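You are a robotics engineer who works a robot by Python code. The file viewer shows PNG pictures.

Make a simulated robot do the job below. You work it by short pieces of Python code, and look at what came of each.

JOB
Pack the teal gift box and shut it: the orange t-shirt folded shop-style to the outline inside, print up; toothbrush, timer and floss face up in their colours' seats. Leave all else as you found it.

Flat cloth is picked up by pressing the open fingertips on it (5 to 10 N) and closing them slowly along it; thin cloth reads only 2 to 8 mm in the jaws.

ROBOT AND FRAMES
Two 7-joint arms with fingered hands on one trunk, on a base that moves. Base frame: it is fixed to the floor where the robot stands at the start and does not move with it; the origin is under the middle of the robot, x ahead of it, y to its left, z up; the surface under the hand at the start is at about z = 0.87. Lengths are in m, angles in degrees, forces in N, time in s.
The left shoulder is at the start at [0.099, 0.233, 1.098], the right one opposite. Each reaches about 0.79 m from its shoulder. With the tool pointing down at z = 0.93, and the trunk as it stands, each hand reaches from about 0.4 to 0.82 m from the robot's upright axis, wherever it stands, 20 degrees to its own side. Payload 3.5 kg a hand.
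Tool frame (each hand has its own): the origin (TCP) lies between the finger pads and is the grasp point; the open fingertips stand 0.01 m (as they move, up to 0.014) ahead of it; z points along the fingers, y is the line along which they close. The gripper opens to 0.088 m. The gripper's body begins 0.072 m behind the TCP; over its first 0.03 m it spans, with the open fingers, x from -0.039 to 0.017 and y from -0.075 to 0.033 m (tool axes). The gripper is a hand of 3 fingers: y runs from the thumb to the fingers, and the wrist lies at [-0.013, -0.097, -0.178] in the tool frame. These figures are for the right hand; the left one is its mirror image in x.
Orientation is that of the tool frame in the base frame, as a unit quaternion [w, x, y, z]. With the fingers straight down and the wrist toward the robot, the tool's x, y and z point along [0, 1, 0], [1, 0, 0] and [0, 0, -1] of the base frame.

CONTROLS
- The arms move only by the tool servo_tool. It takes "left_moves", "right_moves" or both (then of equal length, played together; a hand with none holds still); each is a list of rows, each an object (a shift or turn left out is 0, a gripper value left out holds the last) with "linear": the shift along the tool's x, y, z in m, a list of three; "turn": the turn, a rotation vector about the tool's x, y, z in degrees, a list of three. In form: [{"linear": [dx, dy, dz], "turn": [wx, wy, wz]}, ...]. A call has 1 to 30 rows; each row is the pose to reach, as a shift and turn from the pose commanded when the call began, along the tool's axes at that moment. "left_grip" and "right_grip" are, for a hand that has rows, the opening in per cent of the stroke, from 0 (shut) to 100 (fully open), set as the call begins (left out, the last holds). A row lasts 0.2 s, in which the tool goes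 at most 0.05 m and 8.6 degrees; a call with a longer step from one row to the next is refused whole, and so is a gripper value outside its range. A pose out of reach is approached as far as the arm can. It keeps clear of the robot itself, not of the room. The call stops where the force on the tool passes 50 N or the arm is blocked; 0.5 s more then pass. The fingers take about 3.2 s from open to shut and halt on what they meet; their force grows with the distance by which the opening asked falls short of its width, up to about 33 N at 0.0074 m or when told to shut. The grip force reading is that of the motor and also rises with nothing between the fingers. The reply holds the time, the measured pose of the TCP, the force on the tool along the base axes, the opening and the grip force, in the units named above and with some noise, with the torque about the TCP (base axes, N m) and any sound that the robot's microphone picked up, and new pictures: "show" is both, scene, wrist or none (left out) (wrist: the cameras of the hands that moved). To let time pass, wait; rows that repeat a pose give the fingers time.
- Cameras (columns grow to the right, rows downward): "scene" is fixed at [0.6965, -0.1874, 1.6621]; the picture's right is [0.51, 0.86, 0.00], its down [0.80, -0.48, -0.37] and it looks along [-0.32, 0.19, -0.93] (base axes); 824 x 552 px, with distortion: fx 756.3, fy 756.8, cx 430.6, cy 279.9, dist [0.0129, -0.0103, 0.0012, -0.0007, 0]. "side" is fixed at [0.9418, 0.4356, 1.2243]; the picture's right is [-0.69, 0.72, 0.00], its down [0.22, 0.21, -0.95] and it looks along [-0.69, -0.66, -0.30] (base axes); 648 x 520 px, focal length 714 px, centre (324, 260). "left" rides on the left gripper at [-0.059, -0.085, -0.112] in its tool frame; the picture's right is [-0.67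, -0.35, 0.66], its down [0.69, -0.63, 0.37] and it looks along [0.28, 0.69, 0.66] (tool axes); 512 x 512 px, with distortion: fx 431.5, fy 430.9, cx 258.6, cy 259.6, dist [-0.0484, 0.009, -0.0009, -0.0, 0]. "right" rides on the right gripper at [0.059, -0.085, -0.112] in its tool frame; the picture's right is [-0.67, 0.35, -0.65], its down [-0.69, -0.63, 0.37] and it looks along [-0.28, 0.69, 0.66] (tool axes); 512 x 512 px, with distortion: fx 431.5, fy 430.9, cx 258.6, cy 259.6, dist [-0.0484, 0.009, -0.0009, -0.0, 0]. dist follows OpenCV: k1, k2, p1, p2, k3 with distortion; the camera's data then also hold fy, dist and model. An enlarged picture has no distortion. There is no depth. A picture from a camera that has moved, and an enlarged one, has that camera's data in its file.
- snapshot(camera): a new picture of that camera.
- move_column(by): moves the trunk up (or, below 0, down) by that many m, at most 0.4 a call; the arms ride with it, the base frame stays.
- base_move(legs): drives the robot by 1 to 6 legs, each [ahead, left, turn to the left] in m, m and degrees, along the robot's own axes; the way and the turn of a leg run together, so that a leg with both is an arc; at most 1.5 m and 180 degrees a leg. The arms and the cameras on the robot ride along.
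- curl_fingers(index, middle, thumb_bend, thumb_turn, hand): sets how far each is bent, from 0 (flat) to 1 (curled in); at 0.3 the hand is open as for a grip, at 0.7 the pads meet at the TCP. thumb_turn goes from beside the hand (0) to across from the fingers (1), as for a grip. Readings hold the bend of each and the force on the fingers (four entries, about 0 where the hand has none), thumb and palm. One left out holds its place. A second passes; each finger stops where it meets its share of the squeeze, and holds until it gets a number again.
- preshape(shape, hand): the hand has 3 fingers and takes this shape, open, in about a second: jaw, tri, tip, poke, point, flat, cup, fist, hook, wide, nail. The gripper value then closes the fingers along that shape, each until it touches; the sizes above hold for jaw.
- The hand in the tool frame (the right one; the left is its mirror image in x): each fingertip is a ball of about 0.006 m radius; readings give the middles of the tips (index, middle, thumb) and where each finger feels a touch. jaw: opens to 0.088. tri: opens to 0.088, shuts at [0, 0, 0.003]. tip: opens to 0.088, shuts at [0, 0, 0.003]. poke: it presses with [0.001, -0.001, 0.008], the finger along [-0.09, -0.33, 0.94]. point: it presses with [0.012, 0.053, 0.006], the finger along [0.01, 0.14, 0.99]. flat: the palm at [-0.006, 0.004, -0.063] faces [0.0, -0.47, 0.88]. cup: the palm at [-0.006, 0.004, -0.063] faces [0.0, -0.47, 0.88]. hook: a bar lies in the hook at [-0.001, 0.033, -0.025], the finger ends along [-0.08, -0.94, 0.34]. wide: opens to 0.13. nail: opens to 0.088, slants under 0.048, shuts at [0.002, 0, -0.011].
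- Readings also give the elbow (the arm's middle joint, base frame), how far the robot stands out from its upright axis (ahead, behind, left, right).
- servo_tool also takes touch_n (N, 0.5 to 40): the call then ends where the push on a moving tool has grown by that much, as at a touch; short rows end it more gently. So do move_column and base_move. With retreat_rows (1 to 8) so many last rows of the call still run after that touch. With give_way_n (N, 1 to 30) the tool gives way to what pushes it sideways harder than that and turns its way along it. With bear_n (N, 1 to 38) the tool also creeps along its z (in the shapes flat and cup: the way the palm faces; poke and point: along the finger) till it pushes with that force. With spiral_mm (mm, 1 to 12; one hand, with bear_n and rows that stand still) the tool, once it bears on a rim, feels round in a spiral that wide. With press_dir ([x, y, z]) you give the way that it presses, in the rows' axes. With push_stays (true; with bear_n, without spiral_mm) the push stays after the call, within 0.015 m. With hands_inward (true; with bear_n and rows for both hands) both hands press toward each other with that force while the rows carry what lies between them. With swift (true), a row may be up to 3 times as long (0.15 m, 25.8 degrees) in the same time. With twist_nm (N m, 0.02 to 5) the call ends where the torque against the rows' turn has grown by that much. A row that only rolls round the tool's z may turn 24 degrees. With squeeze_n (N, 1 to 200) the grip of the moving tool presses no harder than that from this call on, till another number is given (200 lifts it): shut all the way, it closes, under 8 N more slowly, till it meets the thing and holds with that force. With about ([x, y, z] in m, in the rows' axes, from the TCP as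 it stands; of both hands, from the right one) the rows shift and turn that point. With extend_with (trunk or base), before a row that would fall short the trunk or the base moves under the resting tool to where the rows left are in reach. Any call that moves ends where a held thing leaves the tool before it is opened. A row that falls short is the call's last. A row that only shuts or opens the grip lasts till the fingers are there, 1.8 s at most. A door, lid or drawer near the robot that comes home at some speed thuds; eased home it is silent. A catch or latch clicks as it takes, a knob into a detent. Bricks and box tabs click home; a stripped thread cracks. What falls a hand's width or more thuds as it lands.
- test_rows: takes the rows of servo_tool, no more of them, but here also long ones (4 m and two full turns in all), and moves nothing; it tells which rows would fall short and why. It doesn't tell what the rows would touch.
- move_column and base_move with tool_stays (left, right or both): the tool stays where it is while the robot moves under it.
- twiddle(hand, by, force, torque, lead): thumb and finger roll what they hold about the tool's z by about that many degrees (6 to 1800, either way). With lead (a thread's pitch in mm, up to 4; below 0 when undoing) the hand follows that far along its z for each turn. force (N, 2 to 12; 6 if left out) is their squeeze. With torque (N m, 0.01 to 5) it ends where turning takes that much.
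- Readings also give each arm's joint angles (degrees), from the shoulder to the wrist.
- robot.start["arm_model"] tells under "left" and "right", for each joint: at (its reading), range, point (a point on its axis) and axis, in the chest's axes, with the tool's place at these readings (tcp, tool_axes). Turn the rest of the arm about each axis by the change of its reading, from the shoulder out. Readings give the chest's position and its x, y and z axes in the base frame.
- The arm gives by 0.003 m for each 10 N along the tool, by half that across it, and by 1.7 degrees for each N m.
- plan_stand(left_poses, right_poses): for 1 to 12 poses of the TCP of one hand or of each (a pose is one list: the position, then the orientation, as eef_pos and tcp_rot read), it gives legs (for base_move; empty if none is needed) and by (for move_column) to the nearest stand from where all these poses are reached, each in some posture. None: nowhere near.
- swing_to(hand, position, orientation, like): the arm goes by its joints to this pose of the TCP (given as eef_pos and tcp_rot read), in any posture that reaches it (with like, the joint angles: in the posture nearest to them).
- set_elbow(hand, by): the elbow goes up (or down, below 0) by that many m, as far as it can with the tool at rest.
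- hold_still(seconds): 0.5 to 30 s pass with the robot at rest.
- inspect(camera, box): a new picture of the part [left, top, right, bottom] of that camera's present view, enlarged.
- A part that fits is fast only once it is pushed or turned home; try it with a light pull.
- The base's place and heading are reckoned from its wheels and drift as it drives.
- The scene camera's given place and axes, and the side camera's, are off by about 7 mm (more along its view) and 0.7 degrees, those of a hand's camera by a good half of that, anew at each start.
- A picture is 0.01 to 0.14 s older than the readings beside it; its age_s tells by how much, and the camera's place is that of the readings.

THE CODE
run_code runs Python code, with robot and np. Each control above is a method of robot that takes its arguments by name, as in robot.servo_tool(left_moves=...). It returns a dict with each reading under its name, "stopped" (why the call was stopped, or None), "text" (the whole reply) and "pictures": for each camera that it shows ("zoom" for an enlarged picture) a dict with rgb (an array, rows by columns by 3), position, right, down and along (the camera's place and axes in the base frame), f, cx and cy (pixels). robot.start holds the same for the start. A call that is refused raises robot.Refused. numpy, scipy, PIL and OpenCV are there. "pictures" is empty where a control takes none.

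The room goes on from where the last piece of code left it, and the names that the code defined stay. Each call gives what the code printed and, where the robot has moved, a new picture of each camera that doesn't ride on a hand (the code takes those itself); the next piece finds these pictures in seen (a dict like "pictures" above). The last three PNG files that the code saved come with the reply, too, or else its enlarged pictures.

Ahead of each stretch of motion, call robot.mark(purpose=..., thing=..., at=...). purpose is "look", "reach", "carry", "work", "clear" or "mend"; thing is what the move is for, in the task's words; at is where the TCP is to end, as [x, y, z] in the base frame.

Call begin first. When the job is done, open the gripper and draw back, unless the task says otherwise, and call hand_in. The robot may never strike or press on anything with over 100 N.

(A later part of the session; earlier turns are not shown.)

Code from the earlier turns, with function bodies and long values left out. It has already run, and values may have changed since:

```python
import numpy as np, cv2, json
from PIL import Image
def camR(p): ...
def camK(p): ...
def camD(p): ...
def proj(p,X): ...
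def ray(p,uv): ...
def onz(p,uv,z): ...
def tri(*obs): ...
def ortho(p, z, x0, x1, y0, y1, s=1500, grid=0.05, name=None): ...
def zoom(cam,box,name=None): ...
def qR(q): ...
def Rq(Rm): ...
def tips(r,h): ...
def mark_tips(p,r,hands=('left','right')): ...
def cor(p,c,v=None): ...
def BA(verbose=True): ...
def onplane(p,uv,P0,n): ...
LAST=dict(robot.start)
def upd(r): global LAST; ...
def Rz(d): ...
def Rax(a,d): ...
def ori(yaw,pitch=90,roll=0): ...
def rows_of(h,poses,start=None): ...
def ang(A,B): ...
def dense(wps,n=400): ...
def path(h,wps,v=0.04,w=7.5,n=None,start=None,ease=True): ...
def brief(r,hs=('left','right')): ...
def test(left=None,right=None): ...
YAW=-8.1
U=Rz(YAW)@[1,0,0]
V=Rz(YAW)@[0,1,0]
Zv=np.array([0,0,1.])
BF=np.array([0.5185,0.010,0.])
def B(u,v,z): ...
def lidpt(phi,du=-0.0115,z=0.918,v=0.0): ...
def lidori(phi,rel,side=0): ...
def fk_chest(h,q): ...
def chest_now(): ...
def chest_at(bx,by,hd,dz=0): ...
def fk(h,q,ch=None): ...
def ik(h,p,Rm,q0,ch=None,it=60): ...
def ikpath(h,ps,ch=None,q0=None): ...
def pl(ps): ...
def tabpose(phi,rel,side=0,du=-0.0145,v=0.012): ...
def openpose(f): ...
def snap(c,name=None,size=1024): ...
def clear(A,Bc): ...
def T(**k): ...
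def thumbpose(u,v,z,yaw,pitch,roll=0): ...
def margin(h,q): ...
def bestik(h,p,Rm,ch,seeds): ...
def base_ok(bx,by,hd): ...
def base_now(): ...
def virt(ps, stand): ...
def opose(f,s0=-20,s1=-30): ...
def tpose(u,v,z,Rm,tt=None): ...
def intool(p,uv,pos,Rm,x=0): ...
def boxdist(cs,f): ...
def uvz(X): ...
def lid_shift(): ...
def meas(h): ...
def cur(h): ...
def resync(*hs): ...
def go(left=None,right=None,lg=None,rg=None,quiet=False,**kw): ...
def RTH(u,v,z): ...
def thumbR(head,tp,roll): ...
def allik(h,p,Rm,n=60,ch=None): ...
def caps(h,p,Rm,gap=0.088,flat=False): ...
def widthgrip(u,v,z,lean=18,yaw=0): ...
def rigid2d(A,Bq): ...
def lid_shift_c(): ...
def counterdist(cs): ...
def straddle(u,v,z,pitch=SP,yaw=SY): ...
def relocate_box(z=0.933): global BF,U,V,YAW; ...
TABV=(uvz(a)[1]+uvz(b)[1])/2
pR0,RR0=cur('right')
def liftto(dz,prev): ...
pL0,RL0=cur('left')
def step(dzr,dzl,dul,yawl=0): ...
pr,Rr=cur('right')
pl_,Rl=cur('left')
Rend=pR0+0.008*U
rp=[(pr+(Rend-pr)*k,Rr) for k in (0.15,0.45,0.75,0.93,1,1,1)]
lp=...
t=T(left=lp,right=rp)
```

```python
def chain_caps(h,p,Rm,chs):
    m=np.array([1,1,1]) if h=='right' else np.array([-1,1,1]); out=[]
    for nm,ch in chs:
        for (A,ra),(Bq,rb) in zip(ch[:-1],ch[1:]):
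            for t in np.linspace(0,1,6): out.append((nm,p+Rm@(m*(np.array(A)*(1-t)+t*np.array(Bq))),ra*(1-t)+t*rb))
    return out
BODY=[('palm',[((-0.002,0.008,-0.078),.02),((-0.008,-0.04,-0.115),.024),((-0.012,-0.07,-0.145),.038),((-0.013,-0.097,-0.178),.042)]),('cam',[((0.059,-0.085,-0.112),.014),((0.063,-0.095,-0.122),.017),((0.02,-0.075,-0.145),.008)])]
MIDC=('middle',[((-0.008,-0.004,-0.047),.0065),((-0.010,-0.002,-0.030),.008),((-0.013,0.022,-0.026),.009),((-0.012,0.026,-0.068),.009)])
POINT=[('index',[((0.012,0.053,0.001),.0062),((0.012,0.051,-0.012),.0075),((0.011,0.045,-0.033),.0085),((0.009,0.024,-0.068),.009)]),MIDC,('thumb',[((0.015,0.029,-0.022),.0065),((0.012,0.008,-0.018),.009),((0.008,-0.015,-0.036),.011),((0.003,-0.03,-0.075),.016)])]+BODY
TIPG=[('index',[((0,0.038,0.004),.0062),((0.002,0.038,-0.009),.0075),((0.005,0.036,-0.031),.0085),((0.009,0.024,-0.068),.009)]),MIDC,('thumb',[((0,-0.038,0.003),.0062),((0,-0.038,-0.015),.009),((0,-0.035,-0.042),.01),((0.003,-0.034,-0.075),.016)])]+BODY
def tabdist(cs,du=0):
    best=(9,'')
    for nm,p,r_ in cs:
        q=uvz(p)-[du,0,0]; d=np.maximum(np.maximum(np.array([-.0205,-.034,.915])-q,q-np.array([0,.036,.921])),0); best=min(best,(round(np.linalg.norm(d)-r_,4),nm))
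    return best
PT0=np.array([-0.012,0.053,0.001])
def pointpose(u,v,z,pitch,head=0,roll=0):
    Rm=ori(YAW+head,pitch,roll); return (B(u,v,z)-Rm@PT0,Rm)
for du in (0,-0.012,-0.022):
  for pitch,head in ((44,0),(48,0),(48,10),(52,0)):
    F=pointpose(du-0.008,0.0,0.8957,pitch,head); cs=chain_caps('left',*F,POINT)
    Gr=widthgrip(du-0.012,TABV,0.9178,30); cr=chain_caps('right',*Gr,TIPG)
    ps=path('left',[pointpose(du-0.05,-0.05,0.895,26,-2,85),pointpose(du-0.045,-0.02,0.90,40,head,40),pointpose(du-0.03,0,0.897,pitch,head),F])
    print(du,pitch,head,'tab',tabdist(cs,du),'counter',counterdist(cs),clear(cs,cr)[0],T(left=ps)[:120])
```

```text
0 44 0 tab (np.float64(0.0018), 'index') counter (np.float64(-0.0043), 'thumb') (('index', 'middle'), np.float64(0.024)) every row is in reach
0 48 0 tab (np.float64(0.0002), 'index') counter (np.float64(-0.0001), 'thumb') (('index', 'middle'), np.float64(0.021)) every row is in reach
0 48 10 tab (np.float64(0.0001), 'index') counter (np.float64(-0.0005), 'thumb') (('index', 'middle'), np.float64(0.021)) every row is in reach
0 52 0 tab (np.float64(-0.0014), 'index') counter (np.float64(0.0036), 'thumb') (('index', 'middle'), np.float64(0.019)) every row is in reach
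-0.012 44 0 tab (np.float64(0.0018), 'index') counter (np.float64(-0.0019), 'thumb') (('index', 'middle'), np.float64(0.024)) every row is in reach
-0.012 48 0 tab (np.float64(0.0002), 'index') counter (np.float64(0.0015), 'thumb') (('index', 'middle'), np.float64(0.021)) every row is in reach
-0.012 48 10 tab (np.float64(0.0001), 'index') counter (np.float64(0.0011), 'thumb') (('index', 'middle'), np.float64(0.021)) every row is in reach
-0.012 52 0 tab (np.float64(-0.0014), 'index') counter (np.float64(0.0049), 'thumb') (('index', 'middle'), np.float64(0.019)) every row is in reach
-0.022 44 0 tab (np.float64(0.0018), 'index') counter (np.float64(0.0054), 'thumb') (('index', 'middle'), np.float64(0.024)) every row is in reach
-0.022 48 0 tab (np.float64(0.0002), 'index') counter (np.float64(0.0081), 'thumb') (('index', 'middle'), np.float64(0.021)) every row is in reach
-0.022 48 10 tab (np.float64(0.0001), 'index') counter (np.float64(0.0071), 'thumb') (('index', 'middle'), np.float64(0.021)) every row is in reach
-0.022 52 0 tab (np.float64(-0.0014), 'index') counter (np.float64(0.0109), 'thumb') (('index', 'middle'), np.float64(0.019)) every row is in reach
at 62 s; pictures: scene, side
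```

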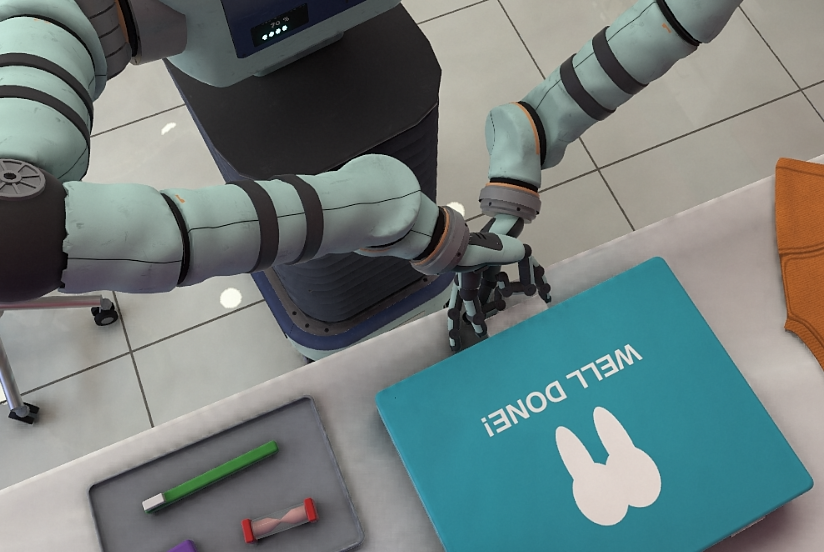

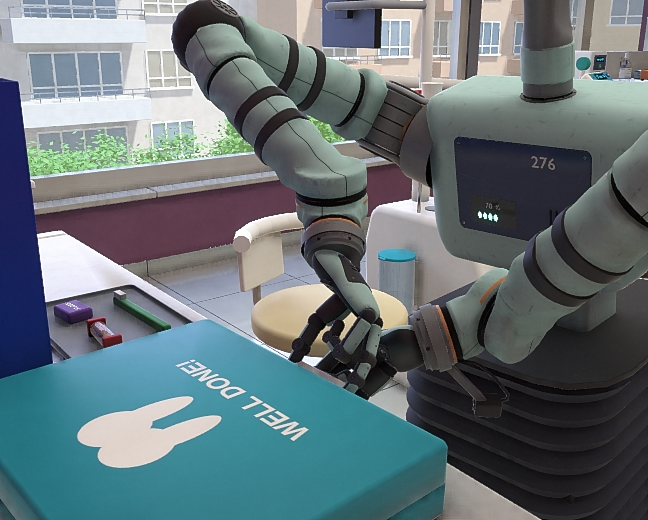

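```python
lean=35; zt_=np.sin(np.radians(lean))*U-np.cos(np.radians(lean))*Zv
tipG=B(-0.0078,TABV+0.0005,0.9132); G=(tipG-0.0045*zt_,widthgrip(0,0,0,lean)[1])
SO=pointpose(-0.058,0.0,0.8965,42)
lp=path('left',[pointpose(-0.042,-0.052,0.892,24,-2,86),pointpose(-0.058,-0.025,0.902,36,0,45),SO],v=0.025,w=7.8)
pr,Rr=cur('right')
rp=[(pr,Rr)]*3+path('right',[G],n=3); rp+=[G]*(len(lp)-len(rp))
for a,b in zip(lp,rp):
    cs=chain_caps('left',*a,POINT); print(tabdist(cs),counterdist(cs),clear(cs,chain_caps('right',*b,TIPG))[0])
t=T(left=lp,right=rp); print(len(lp),t,T(right=[G,(G[0]-0.03*U,G[1]),(G[0]-0.03*U+0.03*Zv,G[1])]))
if t.startswith('every'):
    robot.mark(purpose='reach',thing='gift box seam (fingernail)',at=SO[0].tolist())
    r=go(left=lp,right=rp,rg=90)
    print(LAST['left_fingertips'],[uvz(x) for x in tips(LAST,'left')],[uvz(x) for x in tips(LAST,'right')])
    wr=snap('right','b.png'); wl=snap('left','a.png'); zs=zoom('side',[260,300,430,440],'c.png')
```

```text
(np.float64(0.0127), 'middle') (np.float64(0.0044), 'index') (('middle', 'thumb'), np.float64(0.01))
(np.float64(0.0293), 'middle') (np.float64(0.017), 'index') (('middle', 'thumb'), np.float64(0.016))
(np.float64(0.0315), 'index') (np.float64(0.02), 'thumb') (('middle', 'thumb'), np.float64(0.024))
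(np.float64(0.0328), 'index') (np.float64(0.022), 'thumb') (('index', 'thumb'), np.float64(0.029))
(np.float64(0.0334), 'index') (np.float64(0.0234), 'thumb') (('index', 'thumb'), np.float64(0.032))
(np.float64(0.0337), 'index') (np.float64(0.0242), 'thumb') (('index', 'thumb'), np.float64(0.033))
(np.float64(0.0336), 'index') (np.float64(0.0249), 'thumb') (('index', 'thumb'), np.float64(0.033))
(np.float64(0.0335), 'index') (np.float64(0.0259), 'index') (('index', 'thumb'), np.float64(0.034))
(np.float64(0.0334), 'index') (np.float64(0.0264), 'index') (('index', 'thumb'), np.float64(0.034))
(np.float64(0.0335), 'index') (np.float64(0.0264), 'index') (('index', 'thumb'), np.float64(0.036))
(np.float64(0.0337), 'index') (np.float64(0.0259), 'index') (('index', 'thumb'), np.float64(0.038))
(np.float64(0.0341), 'index') (np.float64(0.0248), 'index') (('index', 'thumb'), np.float64(0.041))
(np.float64(0.0347), 'index') (np.float64(0.0231), 'index') (('index', 'thumb'), np.float64(0.044))
(np.float64(0.0353), 'index') (np.float64(0.0212), 'index') (('index', 'thumb'), np.float64(0.046))
(np.float64(0.0356), 'index') (np.float64(0.0203), 'index') (('index', 'index'), np.float64(0.047))
15 every row is in reach every row is in reach
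t 65.7 stopped: None
  left [0.429  0.0335 0.8581] F [0.5, 1.2, 0.9] gap 0.0 grip 0.1 ff [0.0, 0.0, 0.0, 0.0, 0.0, 0.1] q [53.2, 32.9, -81.5, 133.6, 3.0, -129.0, 128.2]
  right [0.5119 0.0165 0.9167] F [-1.3, -0.9, 0.2] gap 0.0772 grip 0.0 ff [0.1, 0.0, 0.0, 0.0, 0.1, 0.0] q [124.6, 47.2, -111.9, 118.2, -151.5, 34.8, -148.0]
  > left joints allow a turn about the tool's z of: [160.0, -70.0]
  > right joints allow a turn about the tool's z of: [10.0, -30.0]
[[-0.0114, 0.0528, 0.0003], [0.0082, -0.0059, -0.0476], [-0.0143, 0.0256, -0.0223]] [array([-0.0586,  0.0011,  0.897 ]), array([-0.1336,  0.0207,  0.8857]), array([-0.0937, -0.0018,  0.8921])] [array([-0.0078,  0.047 ,  0.915 ]), array([-0.0272, -0.0005,  0.9536]), array([-0.0091, -0.0438,  0.9155])]
at 66 s; pictures: scene, side, b.png, a.png, c.png
```

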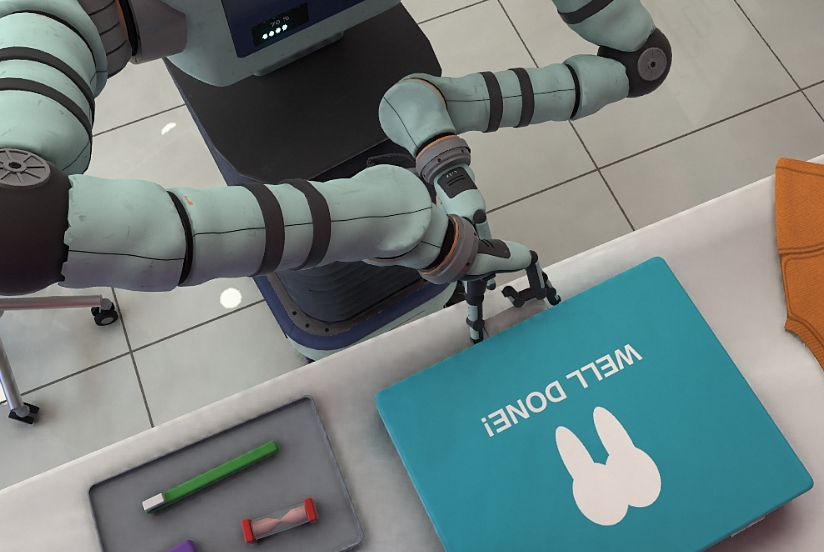

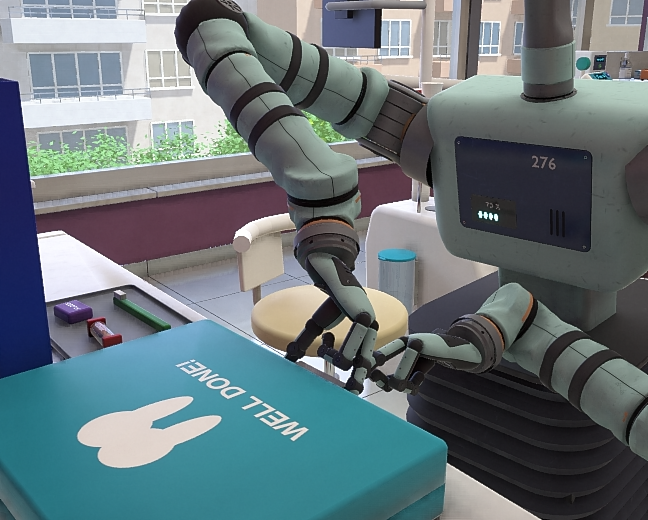

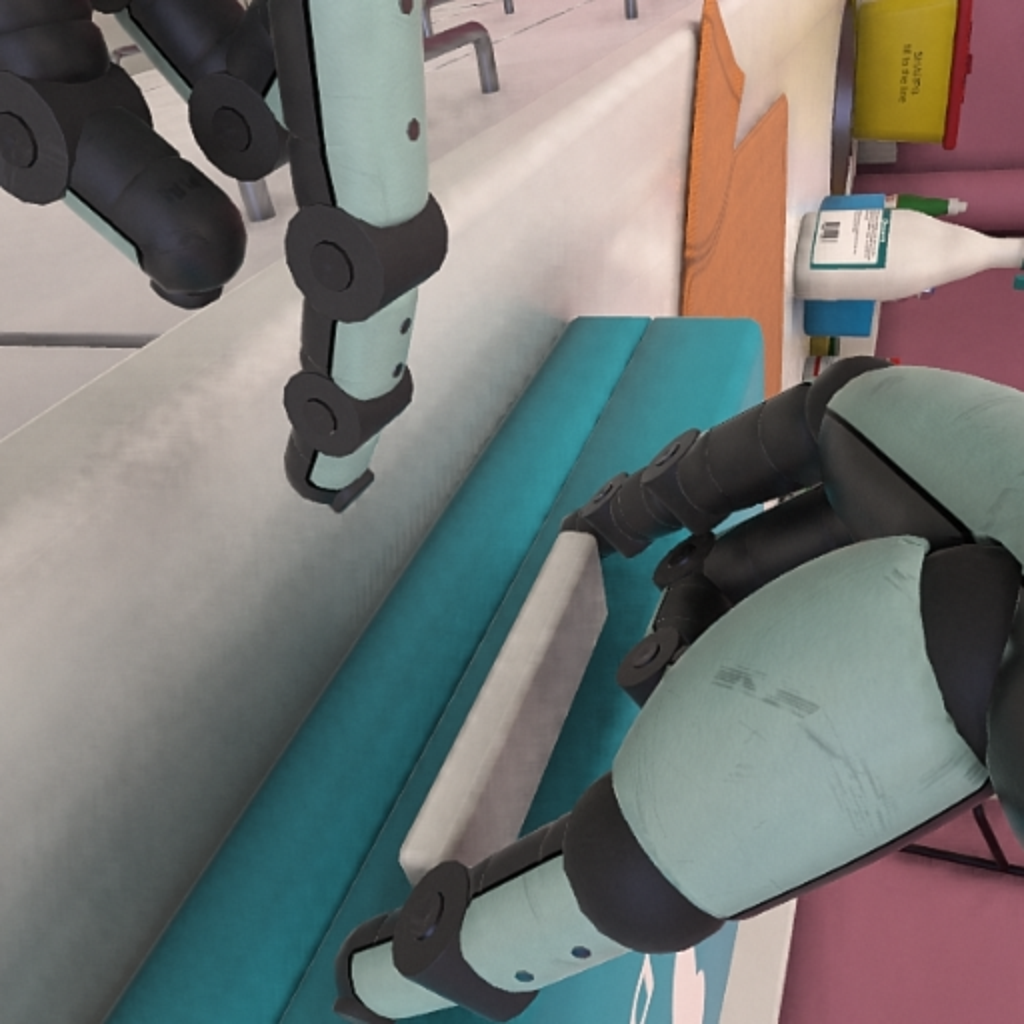

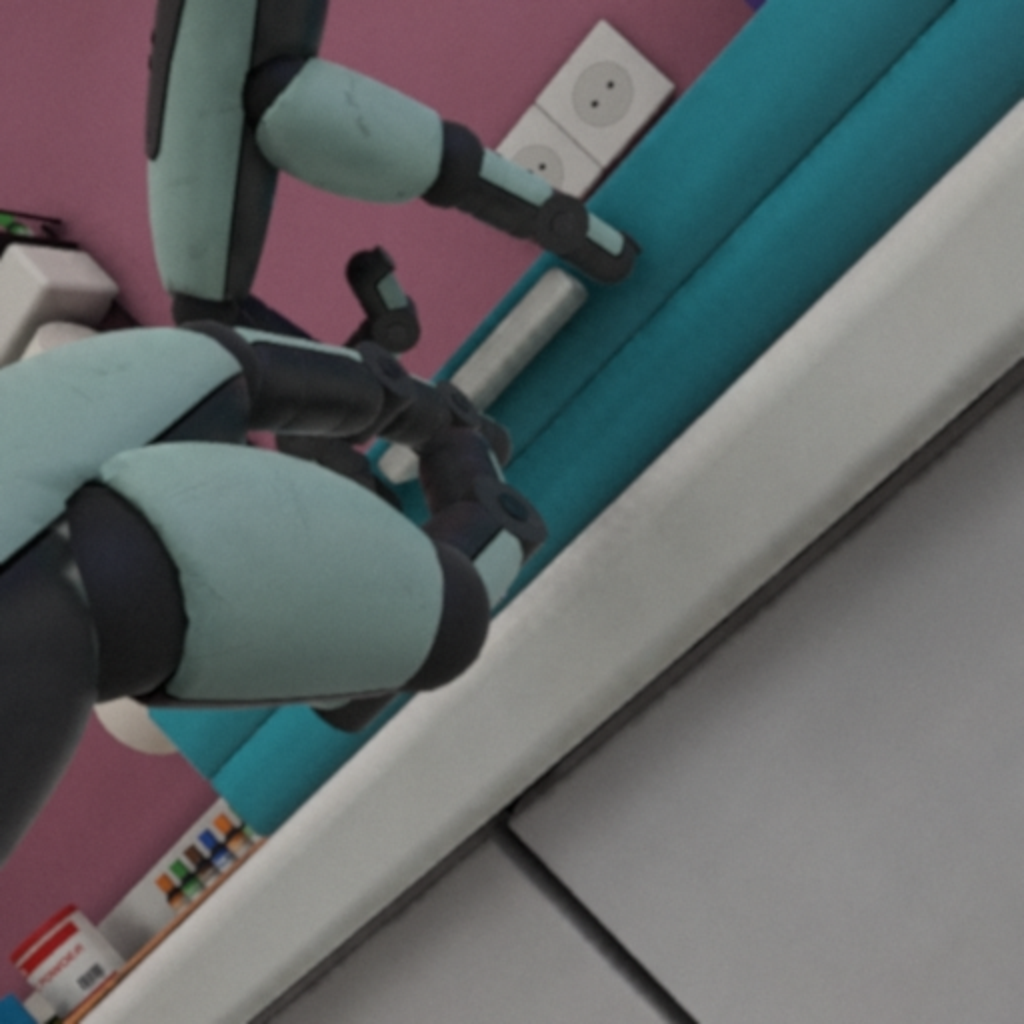

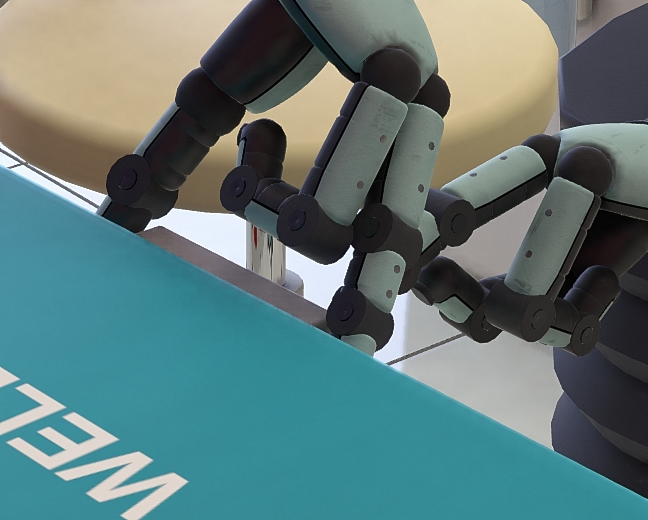

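```python
zn=cor(zoom('right',[125,175,225,275]),'right')
# rectify onto the finger's vertical plane
def vplane(p,v,u0,u1,z0,z1,s=12000):
    W=int((u1-u0)*s);H=int((z1-z0)*s); uu,zz=np.meshgrid(u0+(np.arange(W)+.5)/s,z1-(np.arange(H)+.5)/s)
    X=BF+uu.reshape(-1,1)*U+v*V+zz.reshape(-1,1)*Zv; uv=proj(p,X).astype(np.float32)
    im=cv2.remap(np.ascontiguousarray(p['rgb']),uv[:,0].reshape(H,W),uv[:,1].reshape(H,W),cv2.INTER_CUBIC)
    for z in np.arange(np.ceil(z0/.005)*.005,z1,.005): r_=int((z1-z)*s); cv2.line(im,(0,r_),(14,r_),(255,255,0),1); cv2.putText(im,f'{z:.3f}',(16,r_+4),0,.4,(255,255,0),1)
    for u in np.arange(np.ceil(u0/.005)*.005,u1,.005): c=int((u-u0)*s); cv2.line(im,(c,0),(c,14),(255,255,0),1); cv2.putText(im,f'{u*1000:.0f}',(c-8,26),0,.4,(255,255,0),1)
    return im
im=vplane(zn,0.0011,-0.08,-0.035,0.88,0.92,16000); t_=uvz(tips(LAST,'left')[0])
cv2.circle(im,(int((t_[0]+0.08)*16000),int((0.92-t_[2])*16000)),96,(255,0,0),1)
Image.fromarray(im).save('a.png'); Image.fromarray(zn['rgb']).save('b.png')
print('seam',uvz(onplane(wr,(500/2,611/2),BF,U)),uvz(onplane(wr,(283/2,1020/2),BF,U)),uvz(onplane(wl,(700/2,268/2),BF,U)),uvz(onplane(wl,(520/2,455/2),BF,U)))
```

```text
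seam [0.     0.031  0.8993] [-0.    -0.054  0.899] [-0.     -0.0577  0.8977] [-0.      0.0109  0.8979]
at 66 s; pictures: a.png, b.png
```

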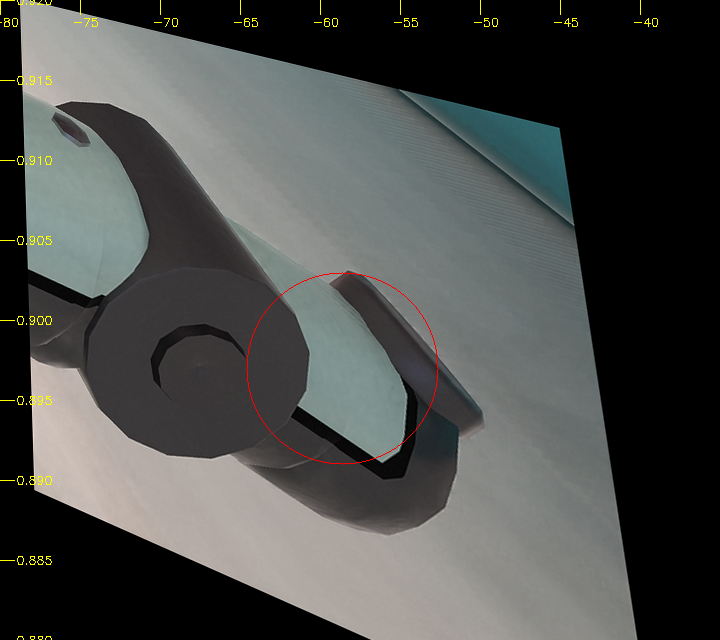

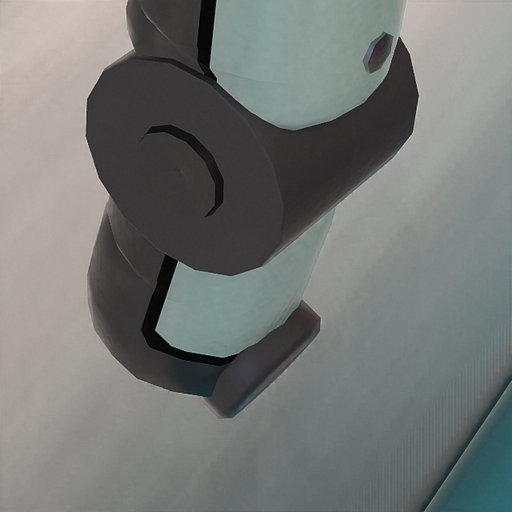

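```python
r=go(right=[cur('right')],rg=0); print([uvz(x) for x in tips(LAST,'right')])
p0,R0=cur('right'); pl_,Rl=cur('left')
rp=[(p0-d*U,R0) for d in (0.005,0.014,0.023,0.029,0.032,0.033,0.033)]
lp=[(pl_+d*U+0.0012*Zv,Rl) for d in (0,0.002,0.008,0.015,0.020,0.024,0.026)]
t=T(left=lp,right=rp); print(t)
robot.mark(purpose='work',thing='gift box seam (fingernail holds the lower half)',at=lp[-1][0].tolist())
if t.startswith('every'):
    r=go(left=lp,right=rp); relocate_box()
    print(LAST['left_fingertips'],[uvz(x) for x in tips(LAST,'left')],[uvz(x) for x in tips(LAST,'right')])
    wr=snap('right','b.png'); zn=cor(zoom('right',[170,250,290,390],'a.png'),'right')
```

```text
t 67.7 stopped: None
  right [0.5133 0.0156 0.9169] F [1.3, -0.5, -1.9] gap 0.0623 grip 33.5 ff [33.1, 0.0, 0.1, 0.1, 33.2, 0.0] q [124.9, 47.2, -112.2, 118.1, -151.1, 35.0, -148.1]
  > right_touch: [[0.0032, 0.0356, 0.0002], -, [0.0009, -0.0355, 0.002]]
  > right joints allow a turn about the tool's z of: [10.0, -30.0]
[array([-0.0095,  0.0384,  0.9119]), array([-0.0312, -0.0016,  0.9609]), array([-0.008 , -0.0362,  0.9146])]
every row is in reach
t 69.6 stopped: None
  left [0.453  0.0313 0.8596] F [-8.4, 2.4, 1.7] gap 0.0805 grip 0.0 ff [9.8, 0.1, 0.0, 0.1, 0.0, 0.0] q [56.6, 34.2, -80.8, 130.7, 4.3, -125.1, 128.8]
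  right [0.4814 0.0181 0.9165] F [7.9, 0.5, 0.1] gap 0.0612 grip 32.9 ff [34.6, 0.0, 0.1, 0.0, 34.2, 0.1] q [124.7, 47.7, -110.4, 124.4, -155.7, 41.3, -146.1]
  > left_touch: [[-0.0123, 0.0557, 0.0047], -, -]
  > right_touch: [[0.0016, 0.0354, 0.0013], -, [0.0004, -0.0347, 0.0018]]
  > left joints allow a turn about the tool's z of: [160.0, -70.0]
  > right joints allow a turn about the tool's z of: [10.0, -30.0]
box 4 -2.84 [0.4916 0.0164 0.    ] moved -0.027525892180563317 0.0025158525824887494
[[-0.0118, 0.051, 0.0], [0.0082, -0.0059, -0.0476], [-0.0143, 0.0256, -0.0223]] [array([-0.0059,  0.    ,  0.8977]), array([-0.0785,  0.0226,  0.8868]), array([-0.0395, -0.0013,  0.8936])] [array([-0.009 ,  0.0367,  0.9116]), array([-0.0323,  0.0003,  0.9604]), array([-0.0102, -0.0368,  0.9137])]
at 70 s; pictures: scene, side, b.png, a.png
```

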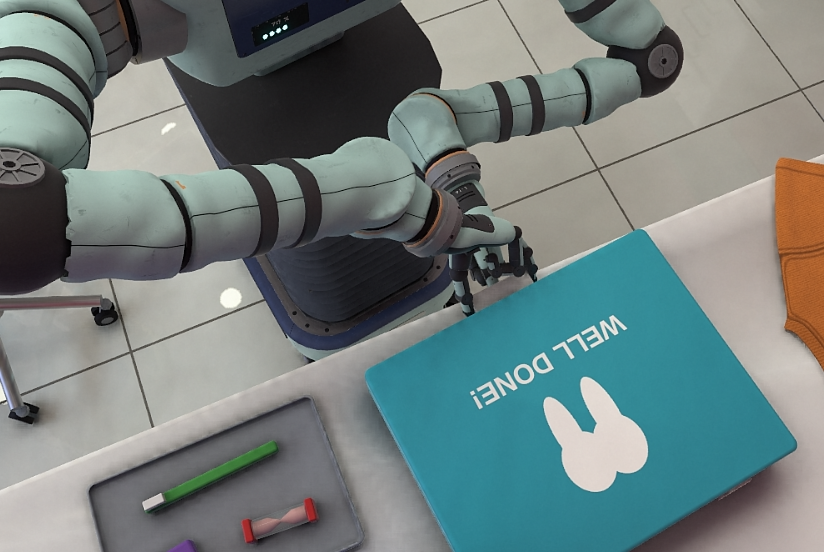

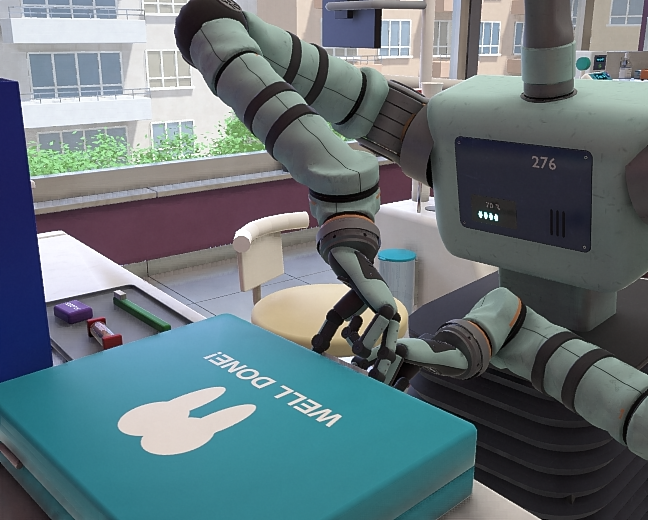

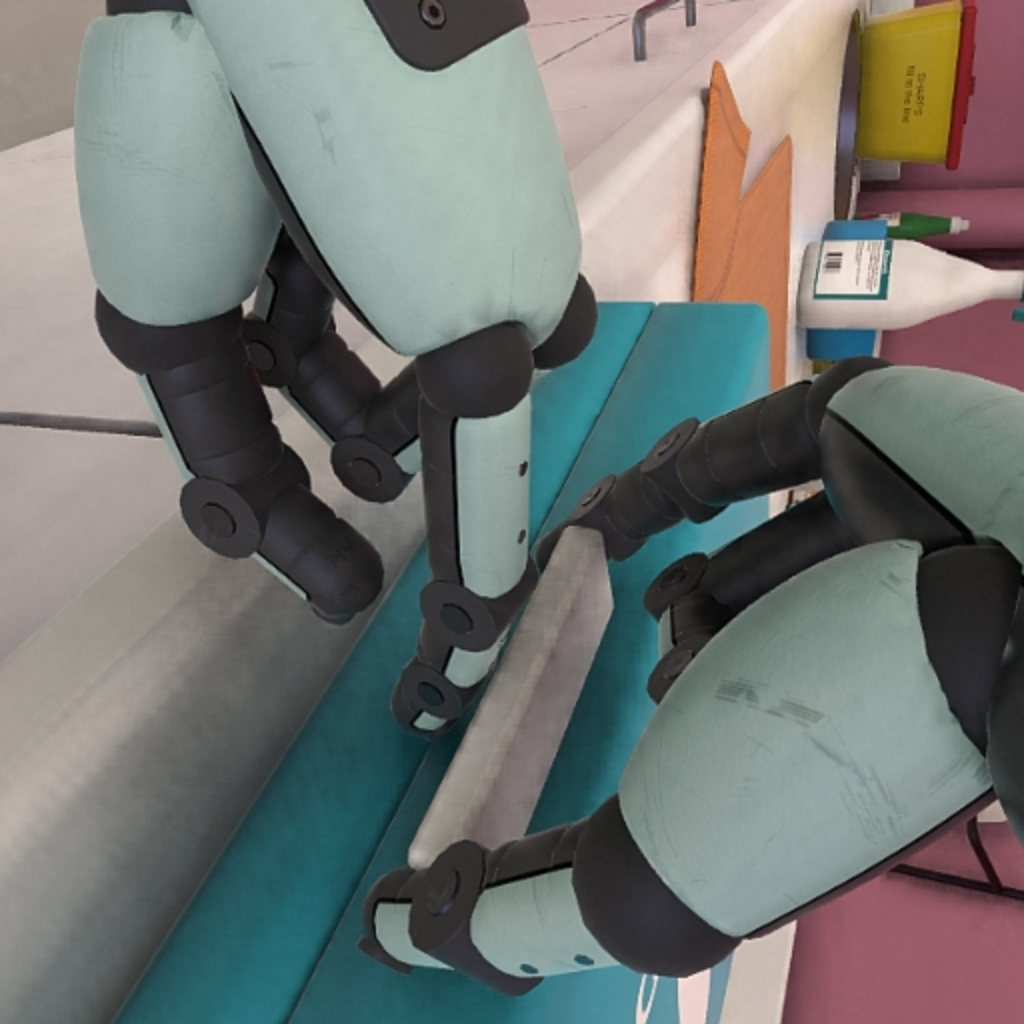

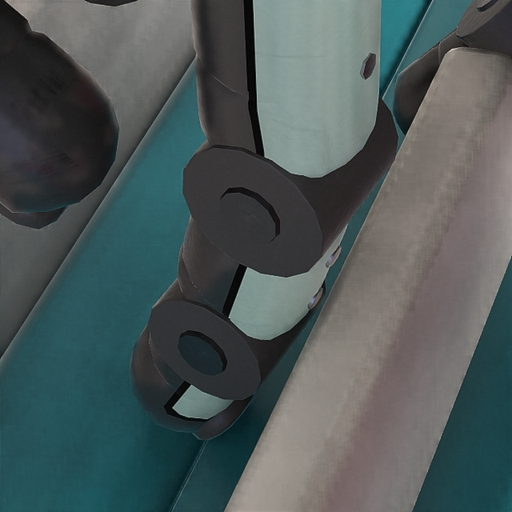

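```python
pR0,RR0=cur('right'); pL0,RL0=cur('left')
robot.mark(purpose='work',thing='gift box lid',at=(pR0+0.02*Zv).tolist())
def step(dzr,dzl,dul):
    a=cur('left');b=cur('right')
    A=(pL0+dul*U+dzl*Zv,RL0); Bq=(pR0+dzr*Zv+0.05*dzr*U,RR0)
    r=go(left=[A,A],right=[((b[0]+Bq[0])/2,RR0),Bq],quiet=True)
    tl=tips(LAST,'left'); tr=tips(LAST,'right')
    print(dzr,dzl,dul,'R F',r['right_ft_force'],'L F',r['left_ft_force'],'lff',r['left_finger forces'][0],'Ltipz',tl[0,2].round(4),'Rtipz',tr[[0,2],2],r['left_fingertips'][0],r.get('left_touch'),[l for l in r['text'].split('\n') if 'sound' in l.lower() or 'click' in l])
    return r
Fz=[]
for a in ((0.003,0,0.004),(0.008,-0.001,0.005),(0.013,-0.002,0.005)):
    r=step(*a); Fz.append(-r['right_ft_force'][2])
    if r['stopped'] or (len(Fz)>1 and Fz[-1]<Fz[-2]+0.5): break
wr=snap('right','b.png'); wl=snap('left','a.png'); zn=cor(zoom('right',[170,250,290,390],'c.png'),'right')
```

```text
0.003 0 0.004 R F [13.5, 0.7, -6.4] L F [-14.3, 2.3, 2.8] lff 15.8 Ltipz 0.8989 Rtipz [0.9155 0.9157] [-0.012, 0.0514, 0.0002] [[-0.01, 0.0574, 0.0043], None, None] []
0.008 -0.001 0.005 R F [13.8, 0.3, -8.5] L F [-15.4, 2.9, 4.1] lff 23.4 Ltipz 0.9025 Rtipz [0.9204 0.9196] [-0.0111, 0.0551, -0.0008] [[-0.0108, 0.0604, 0.0025], None, None] []
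0.013 -0.002 0.005 R F [13.8, -1.5, -11.4] L F [-15.7, 3.2, 7.2] lff 23.6 Ltipz 0.9058 Rtipz [0.924  0.9231] [-0.0121, 0.0573, -0.0028] [[-0.0128, 0.0622, 0.0015], None, None] []
at 72 s; pictures: scene, side, b.png, a.png, c.png
```

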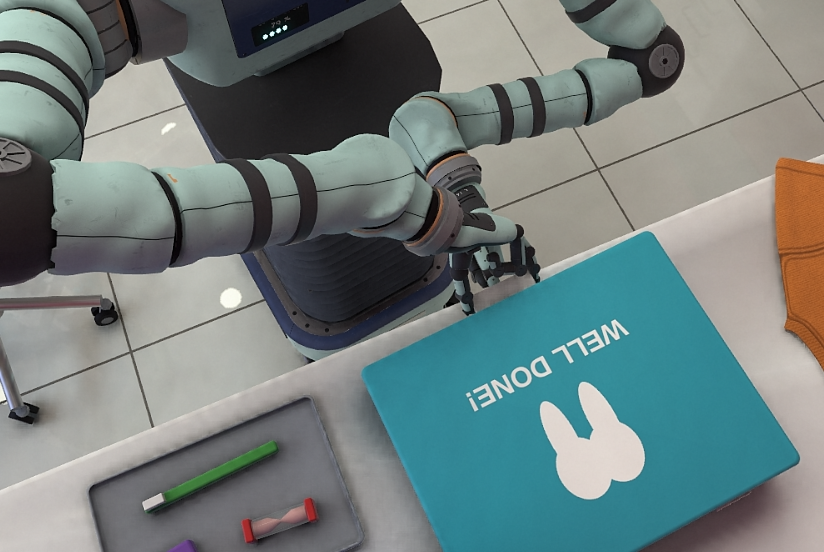

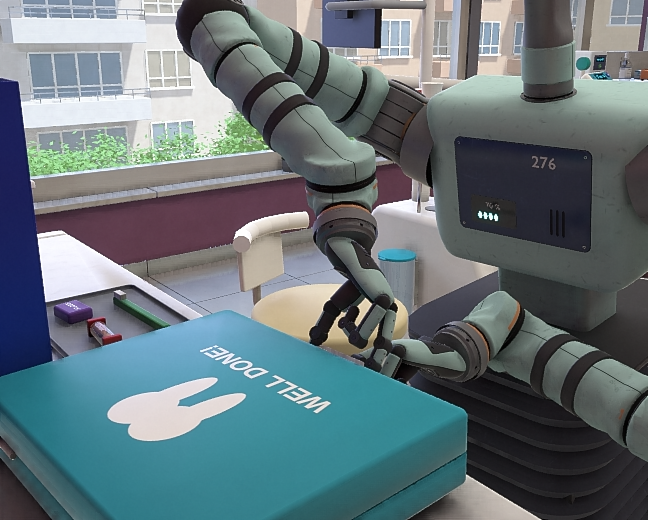

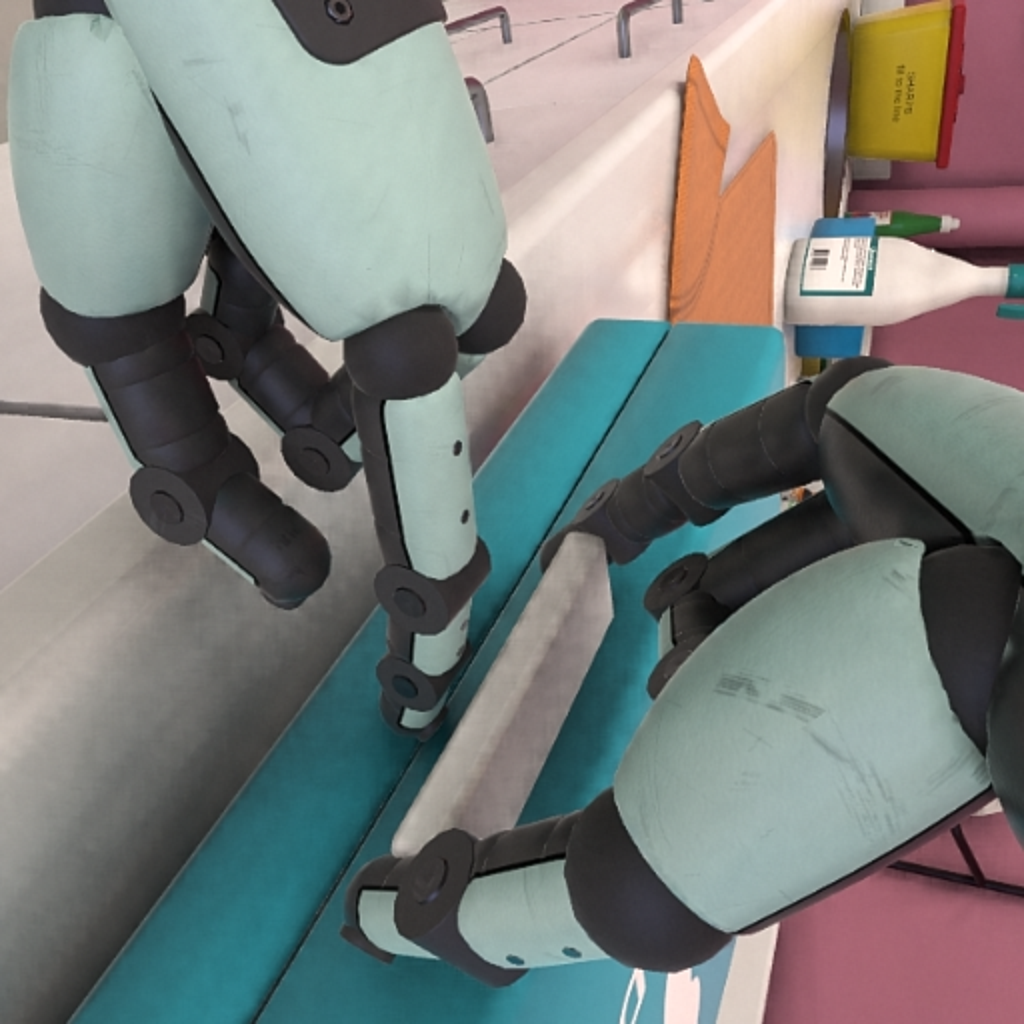

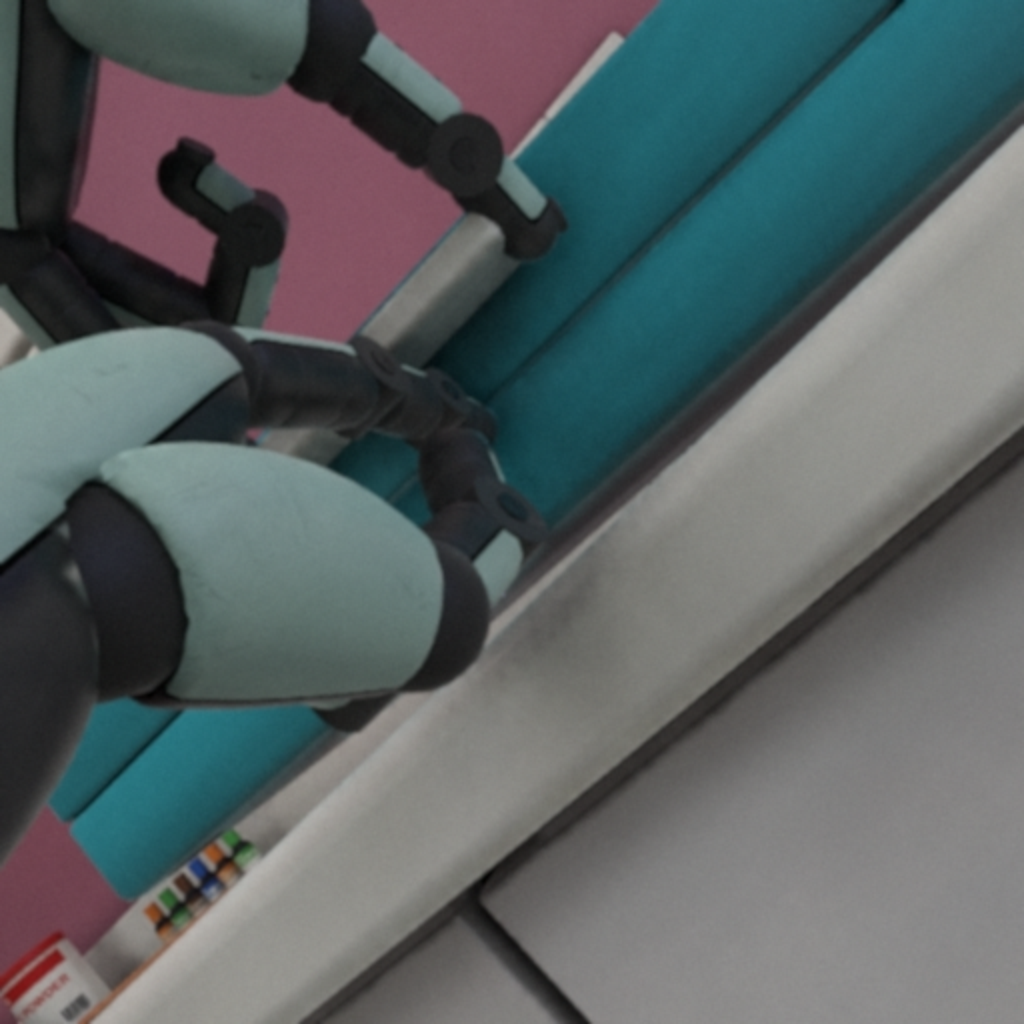

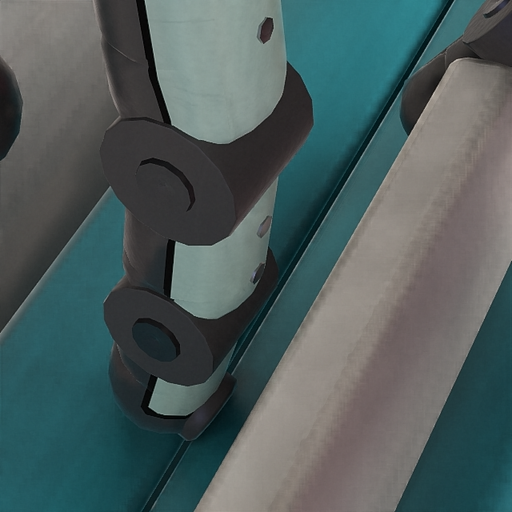

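```python
MCP=np.array([-0.009,0.024,-0.068])
def step2(dzr,dp,dul,dzl=-0.002):
    a=cur('left');b=cur('right')
    c=pL0+dul*U+dzl*Zv+RL0@MCP; Rn=Rax(V,dp)@RL0; A=(c-Rn@MCP,Rn); Bq=(pR0+dzr*Zv+0.05*dzr*U,RR0)
    r=go(left=path('left',[A],n=2,ease=False),right=[((b[0]+Bq[0])/2,RR0),Bq],quiet=True)
    tl=tips(LAST,'left'); tr=tips(LAST,'right')
    print(dzr,dp,dul,'R F',r['right_ft_force'],'L F',r['left_ft_force'],'lff',r['left_finger forces'],'Ltipz',tl[0,2].round(4),'Rtipz',tr[[0,2],2],r['left_fingertips'][0],r.get('left_touch'),[l for l in r['text'].split('\n') if 'sound' in l.lower() or 'click' in l])
    return r
Fz=[11.4]
for a in ((0.015,4,0.006),(0.017,8,0.007)):
    r=step2(*a); Fz.append(-r['right_ft_force'][2])
    if r['stopped'] or Fz[-1]<Fz[-2]+0.5: break
wr=snap('right','b.png'); wl=snap('left','a.png'); zn=cor(zoom('right',[160,250,280,390],'c.png'),'right')
```

```text
0.015 4 0.006 R F [10.6, -1.3, -4.4] L F [-9.5, 0.4, 9.4] lff [13.8, 0.1, 0.0, 0.0, 0.0, 0.1] Ltipz 0.8976 Rtipz [0.9287 0.9324] [-0.0124, 0.054, -0.0007] [[-0.0143, 0.058, 0.0036], None, None] []
at 73 s; pictures: scene, side, b.png, a.png, c.png
```

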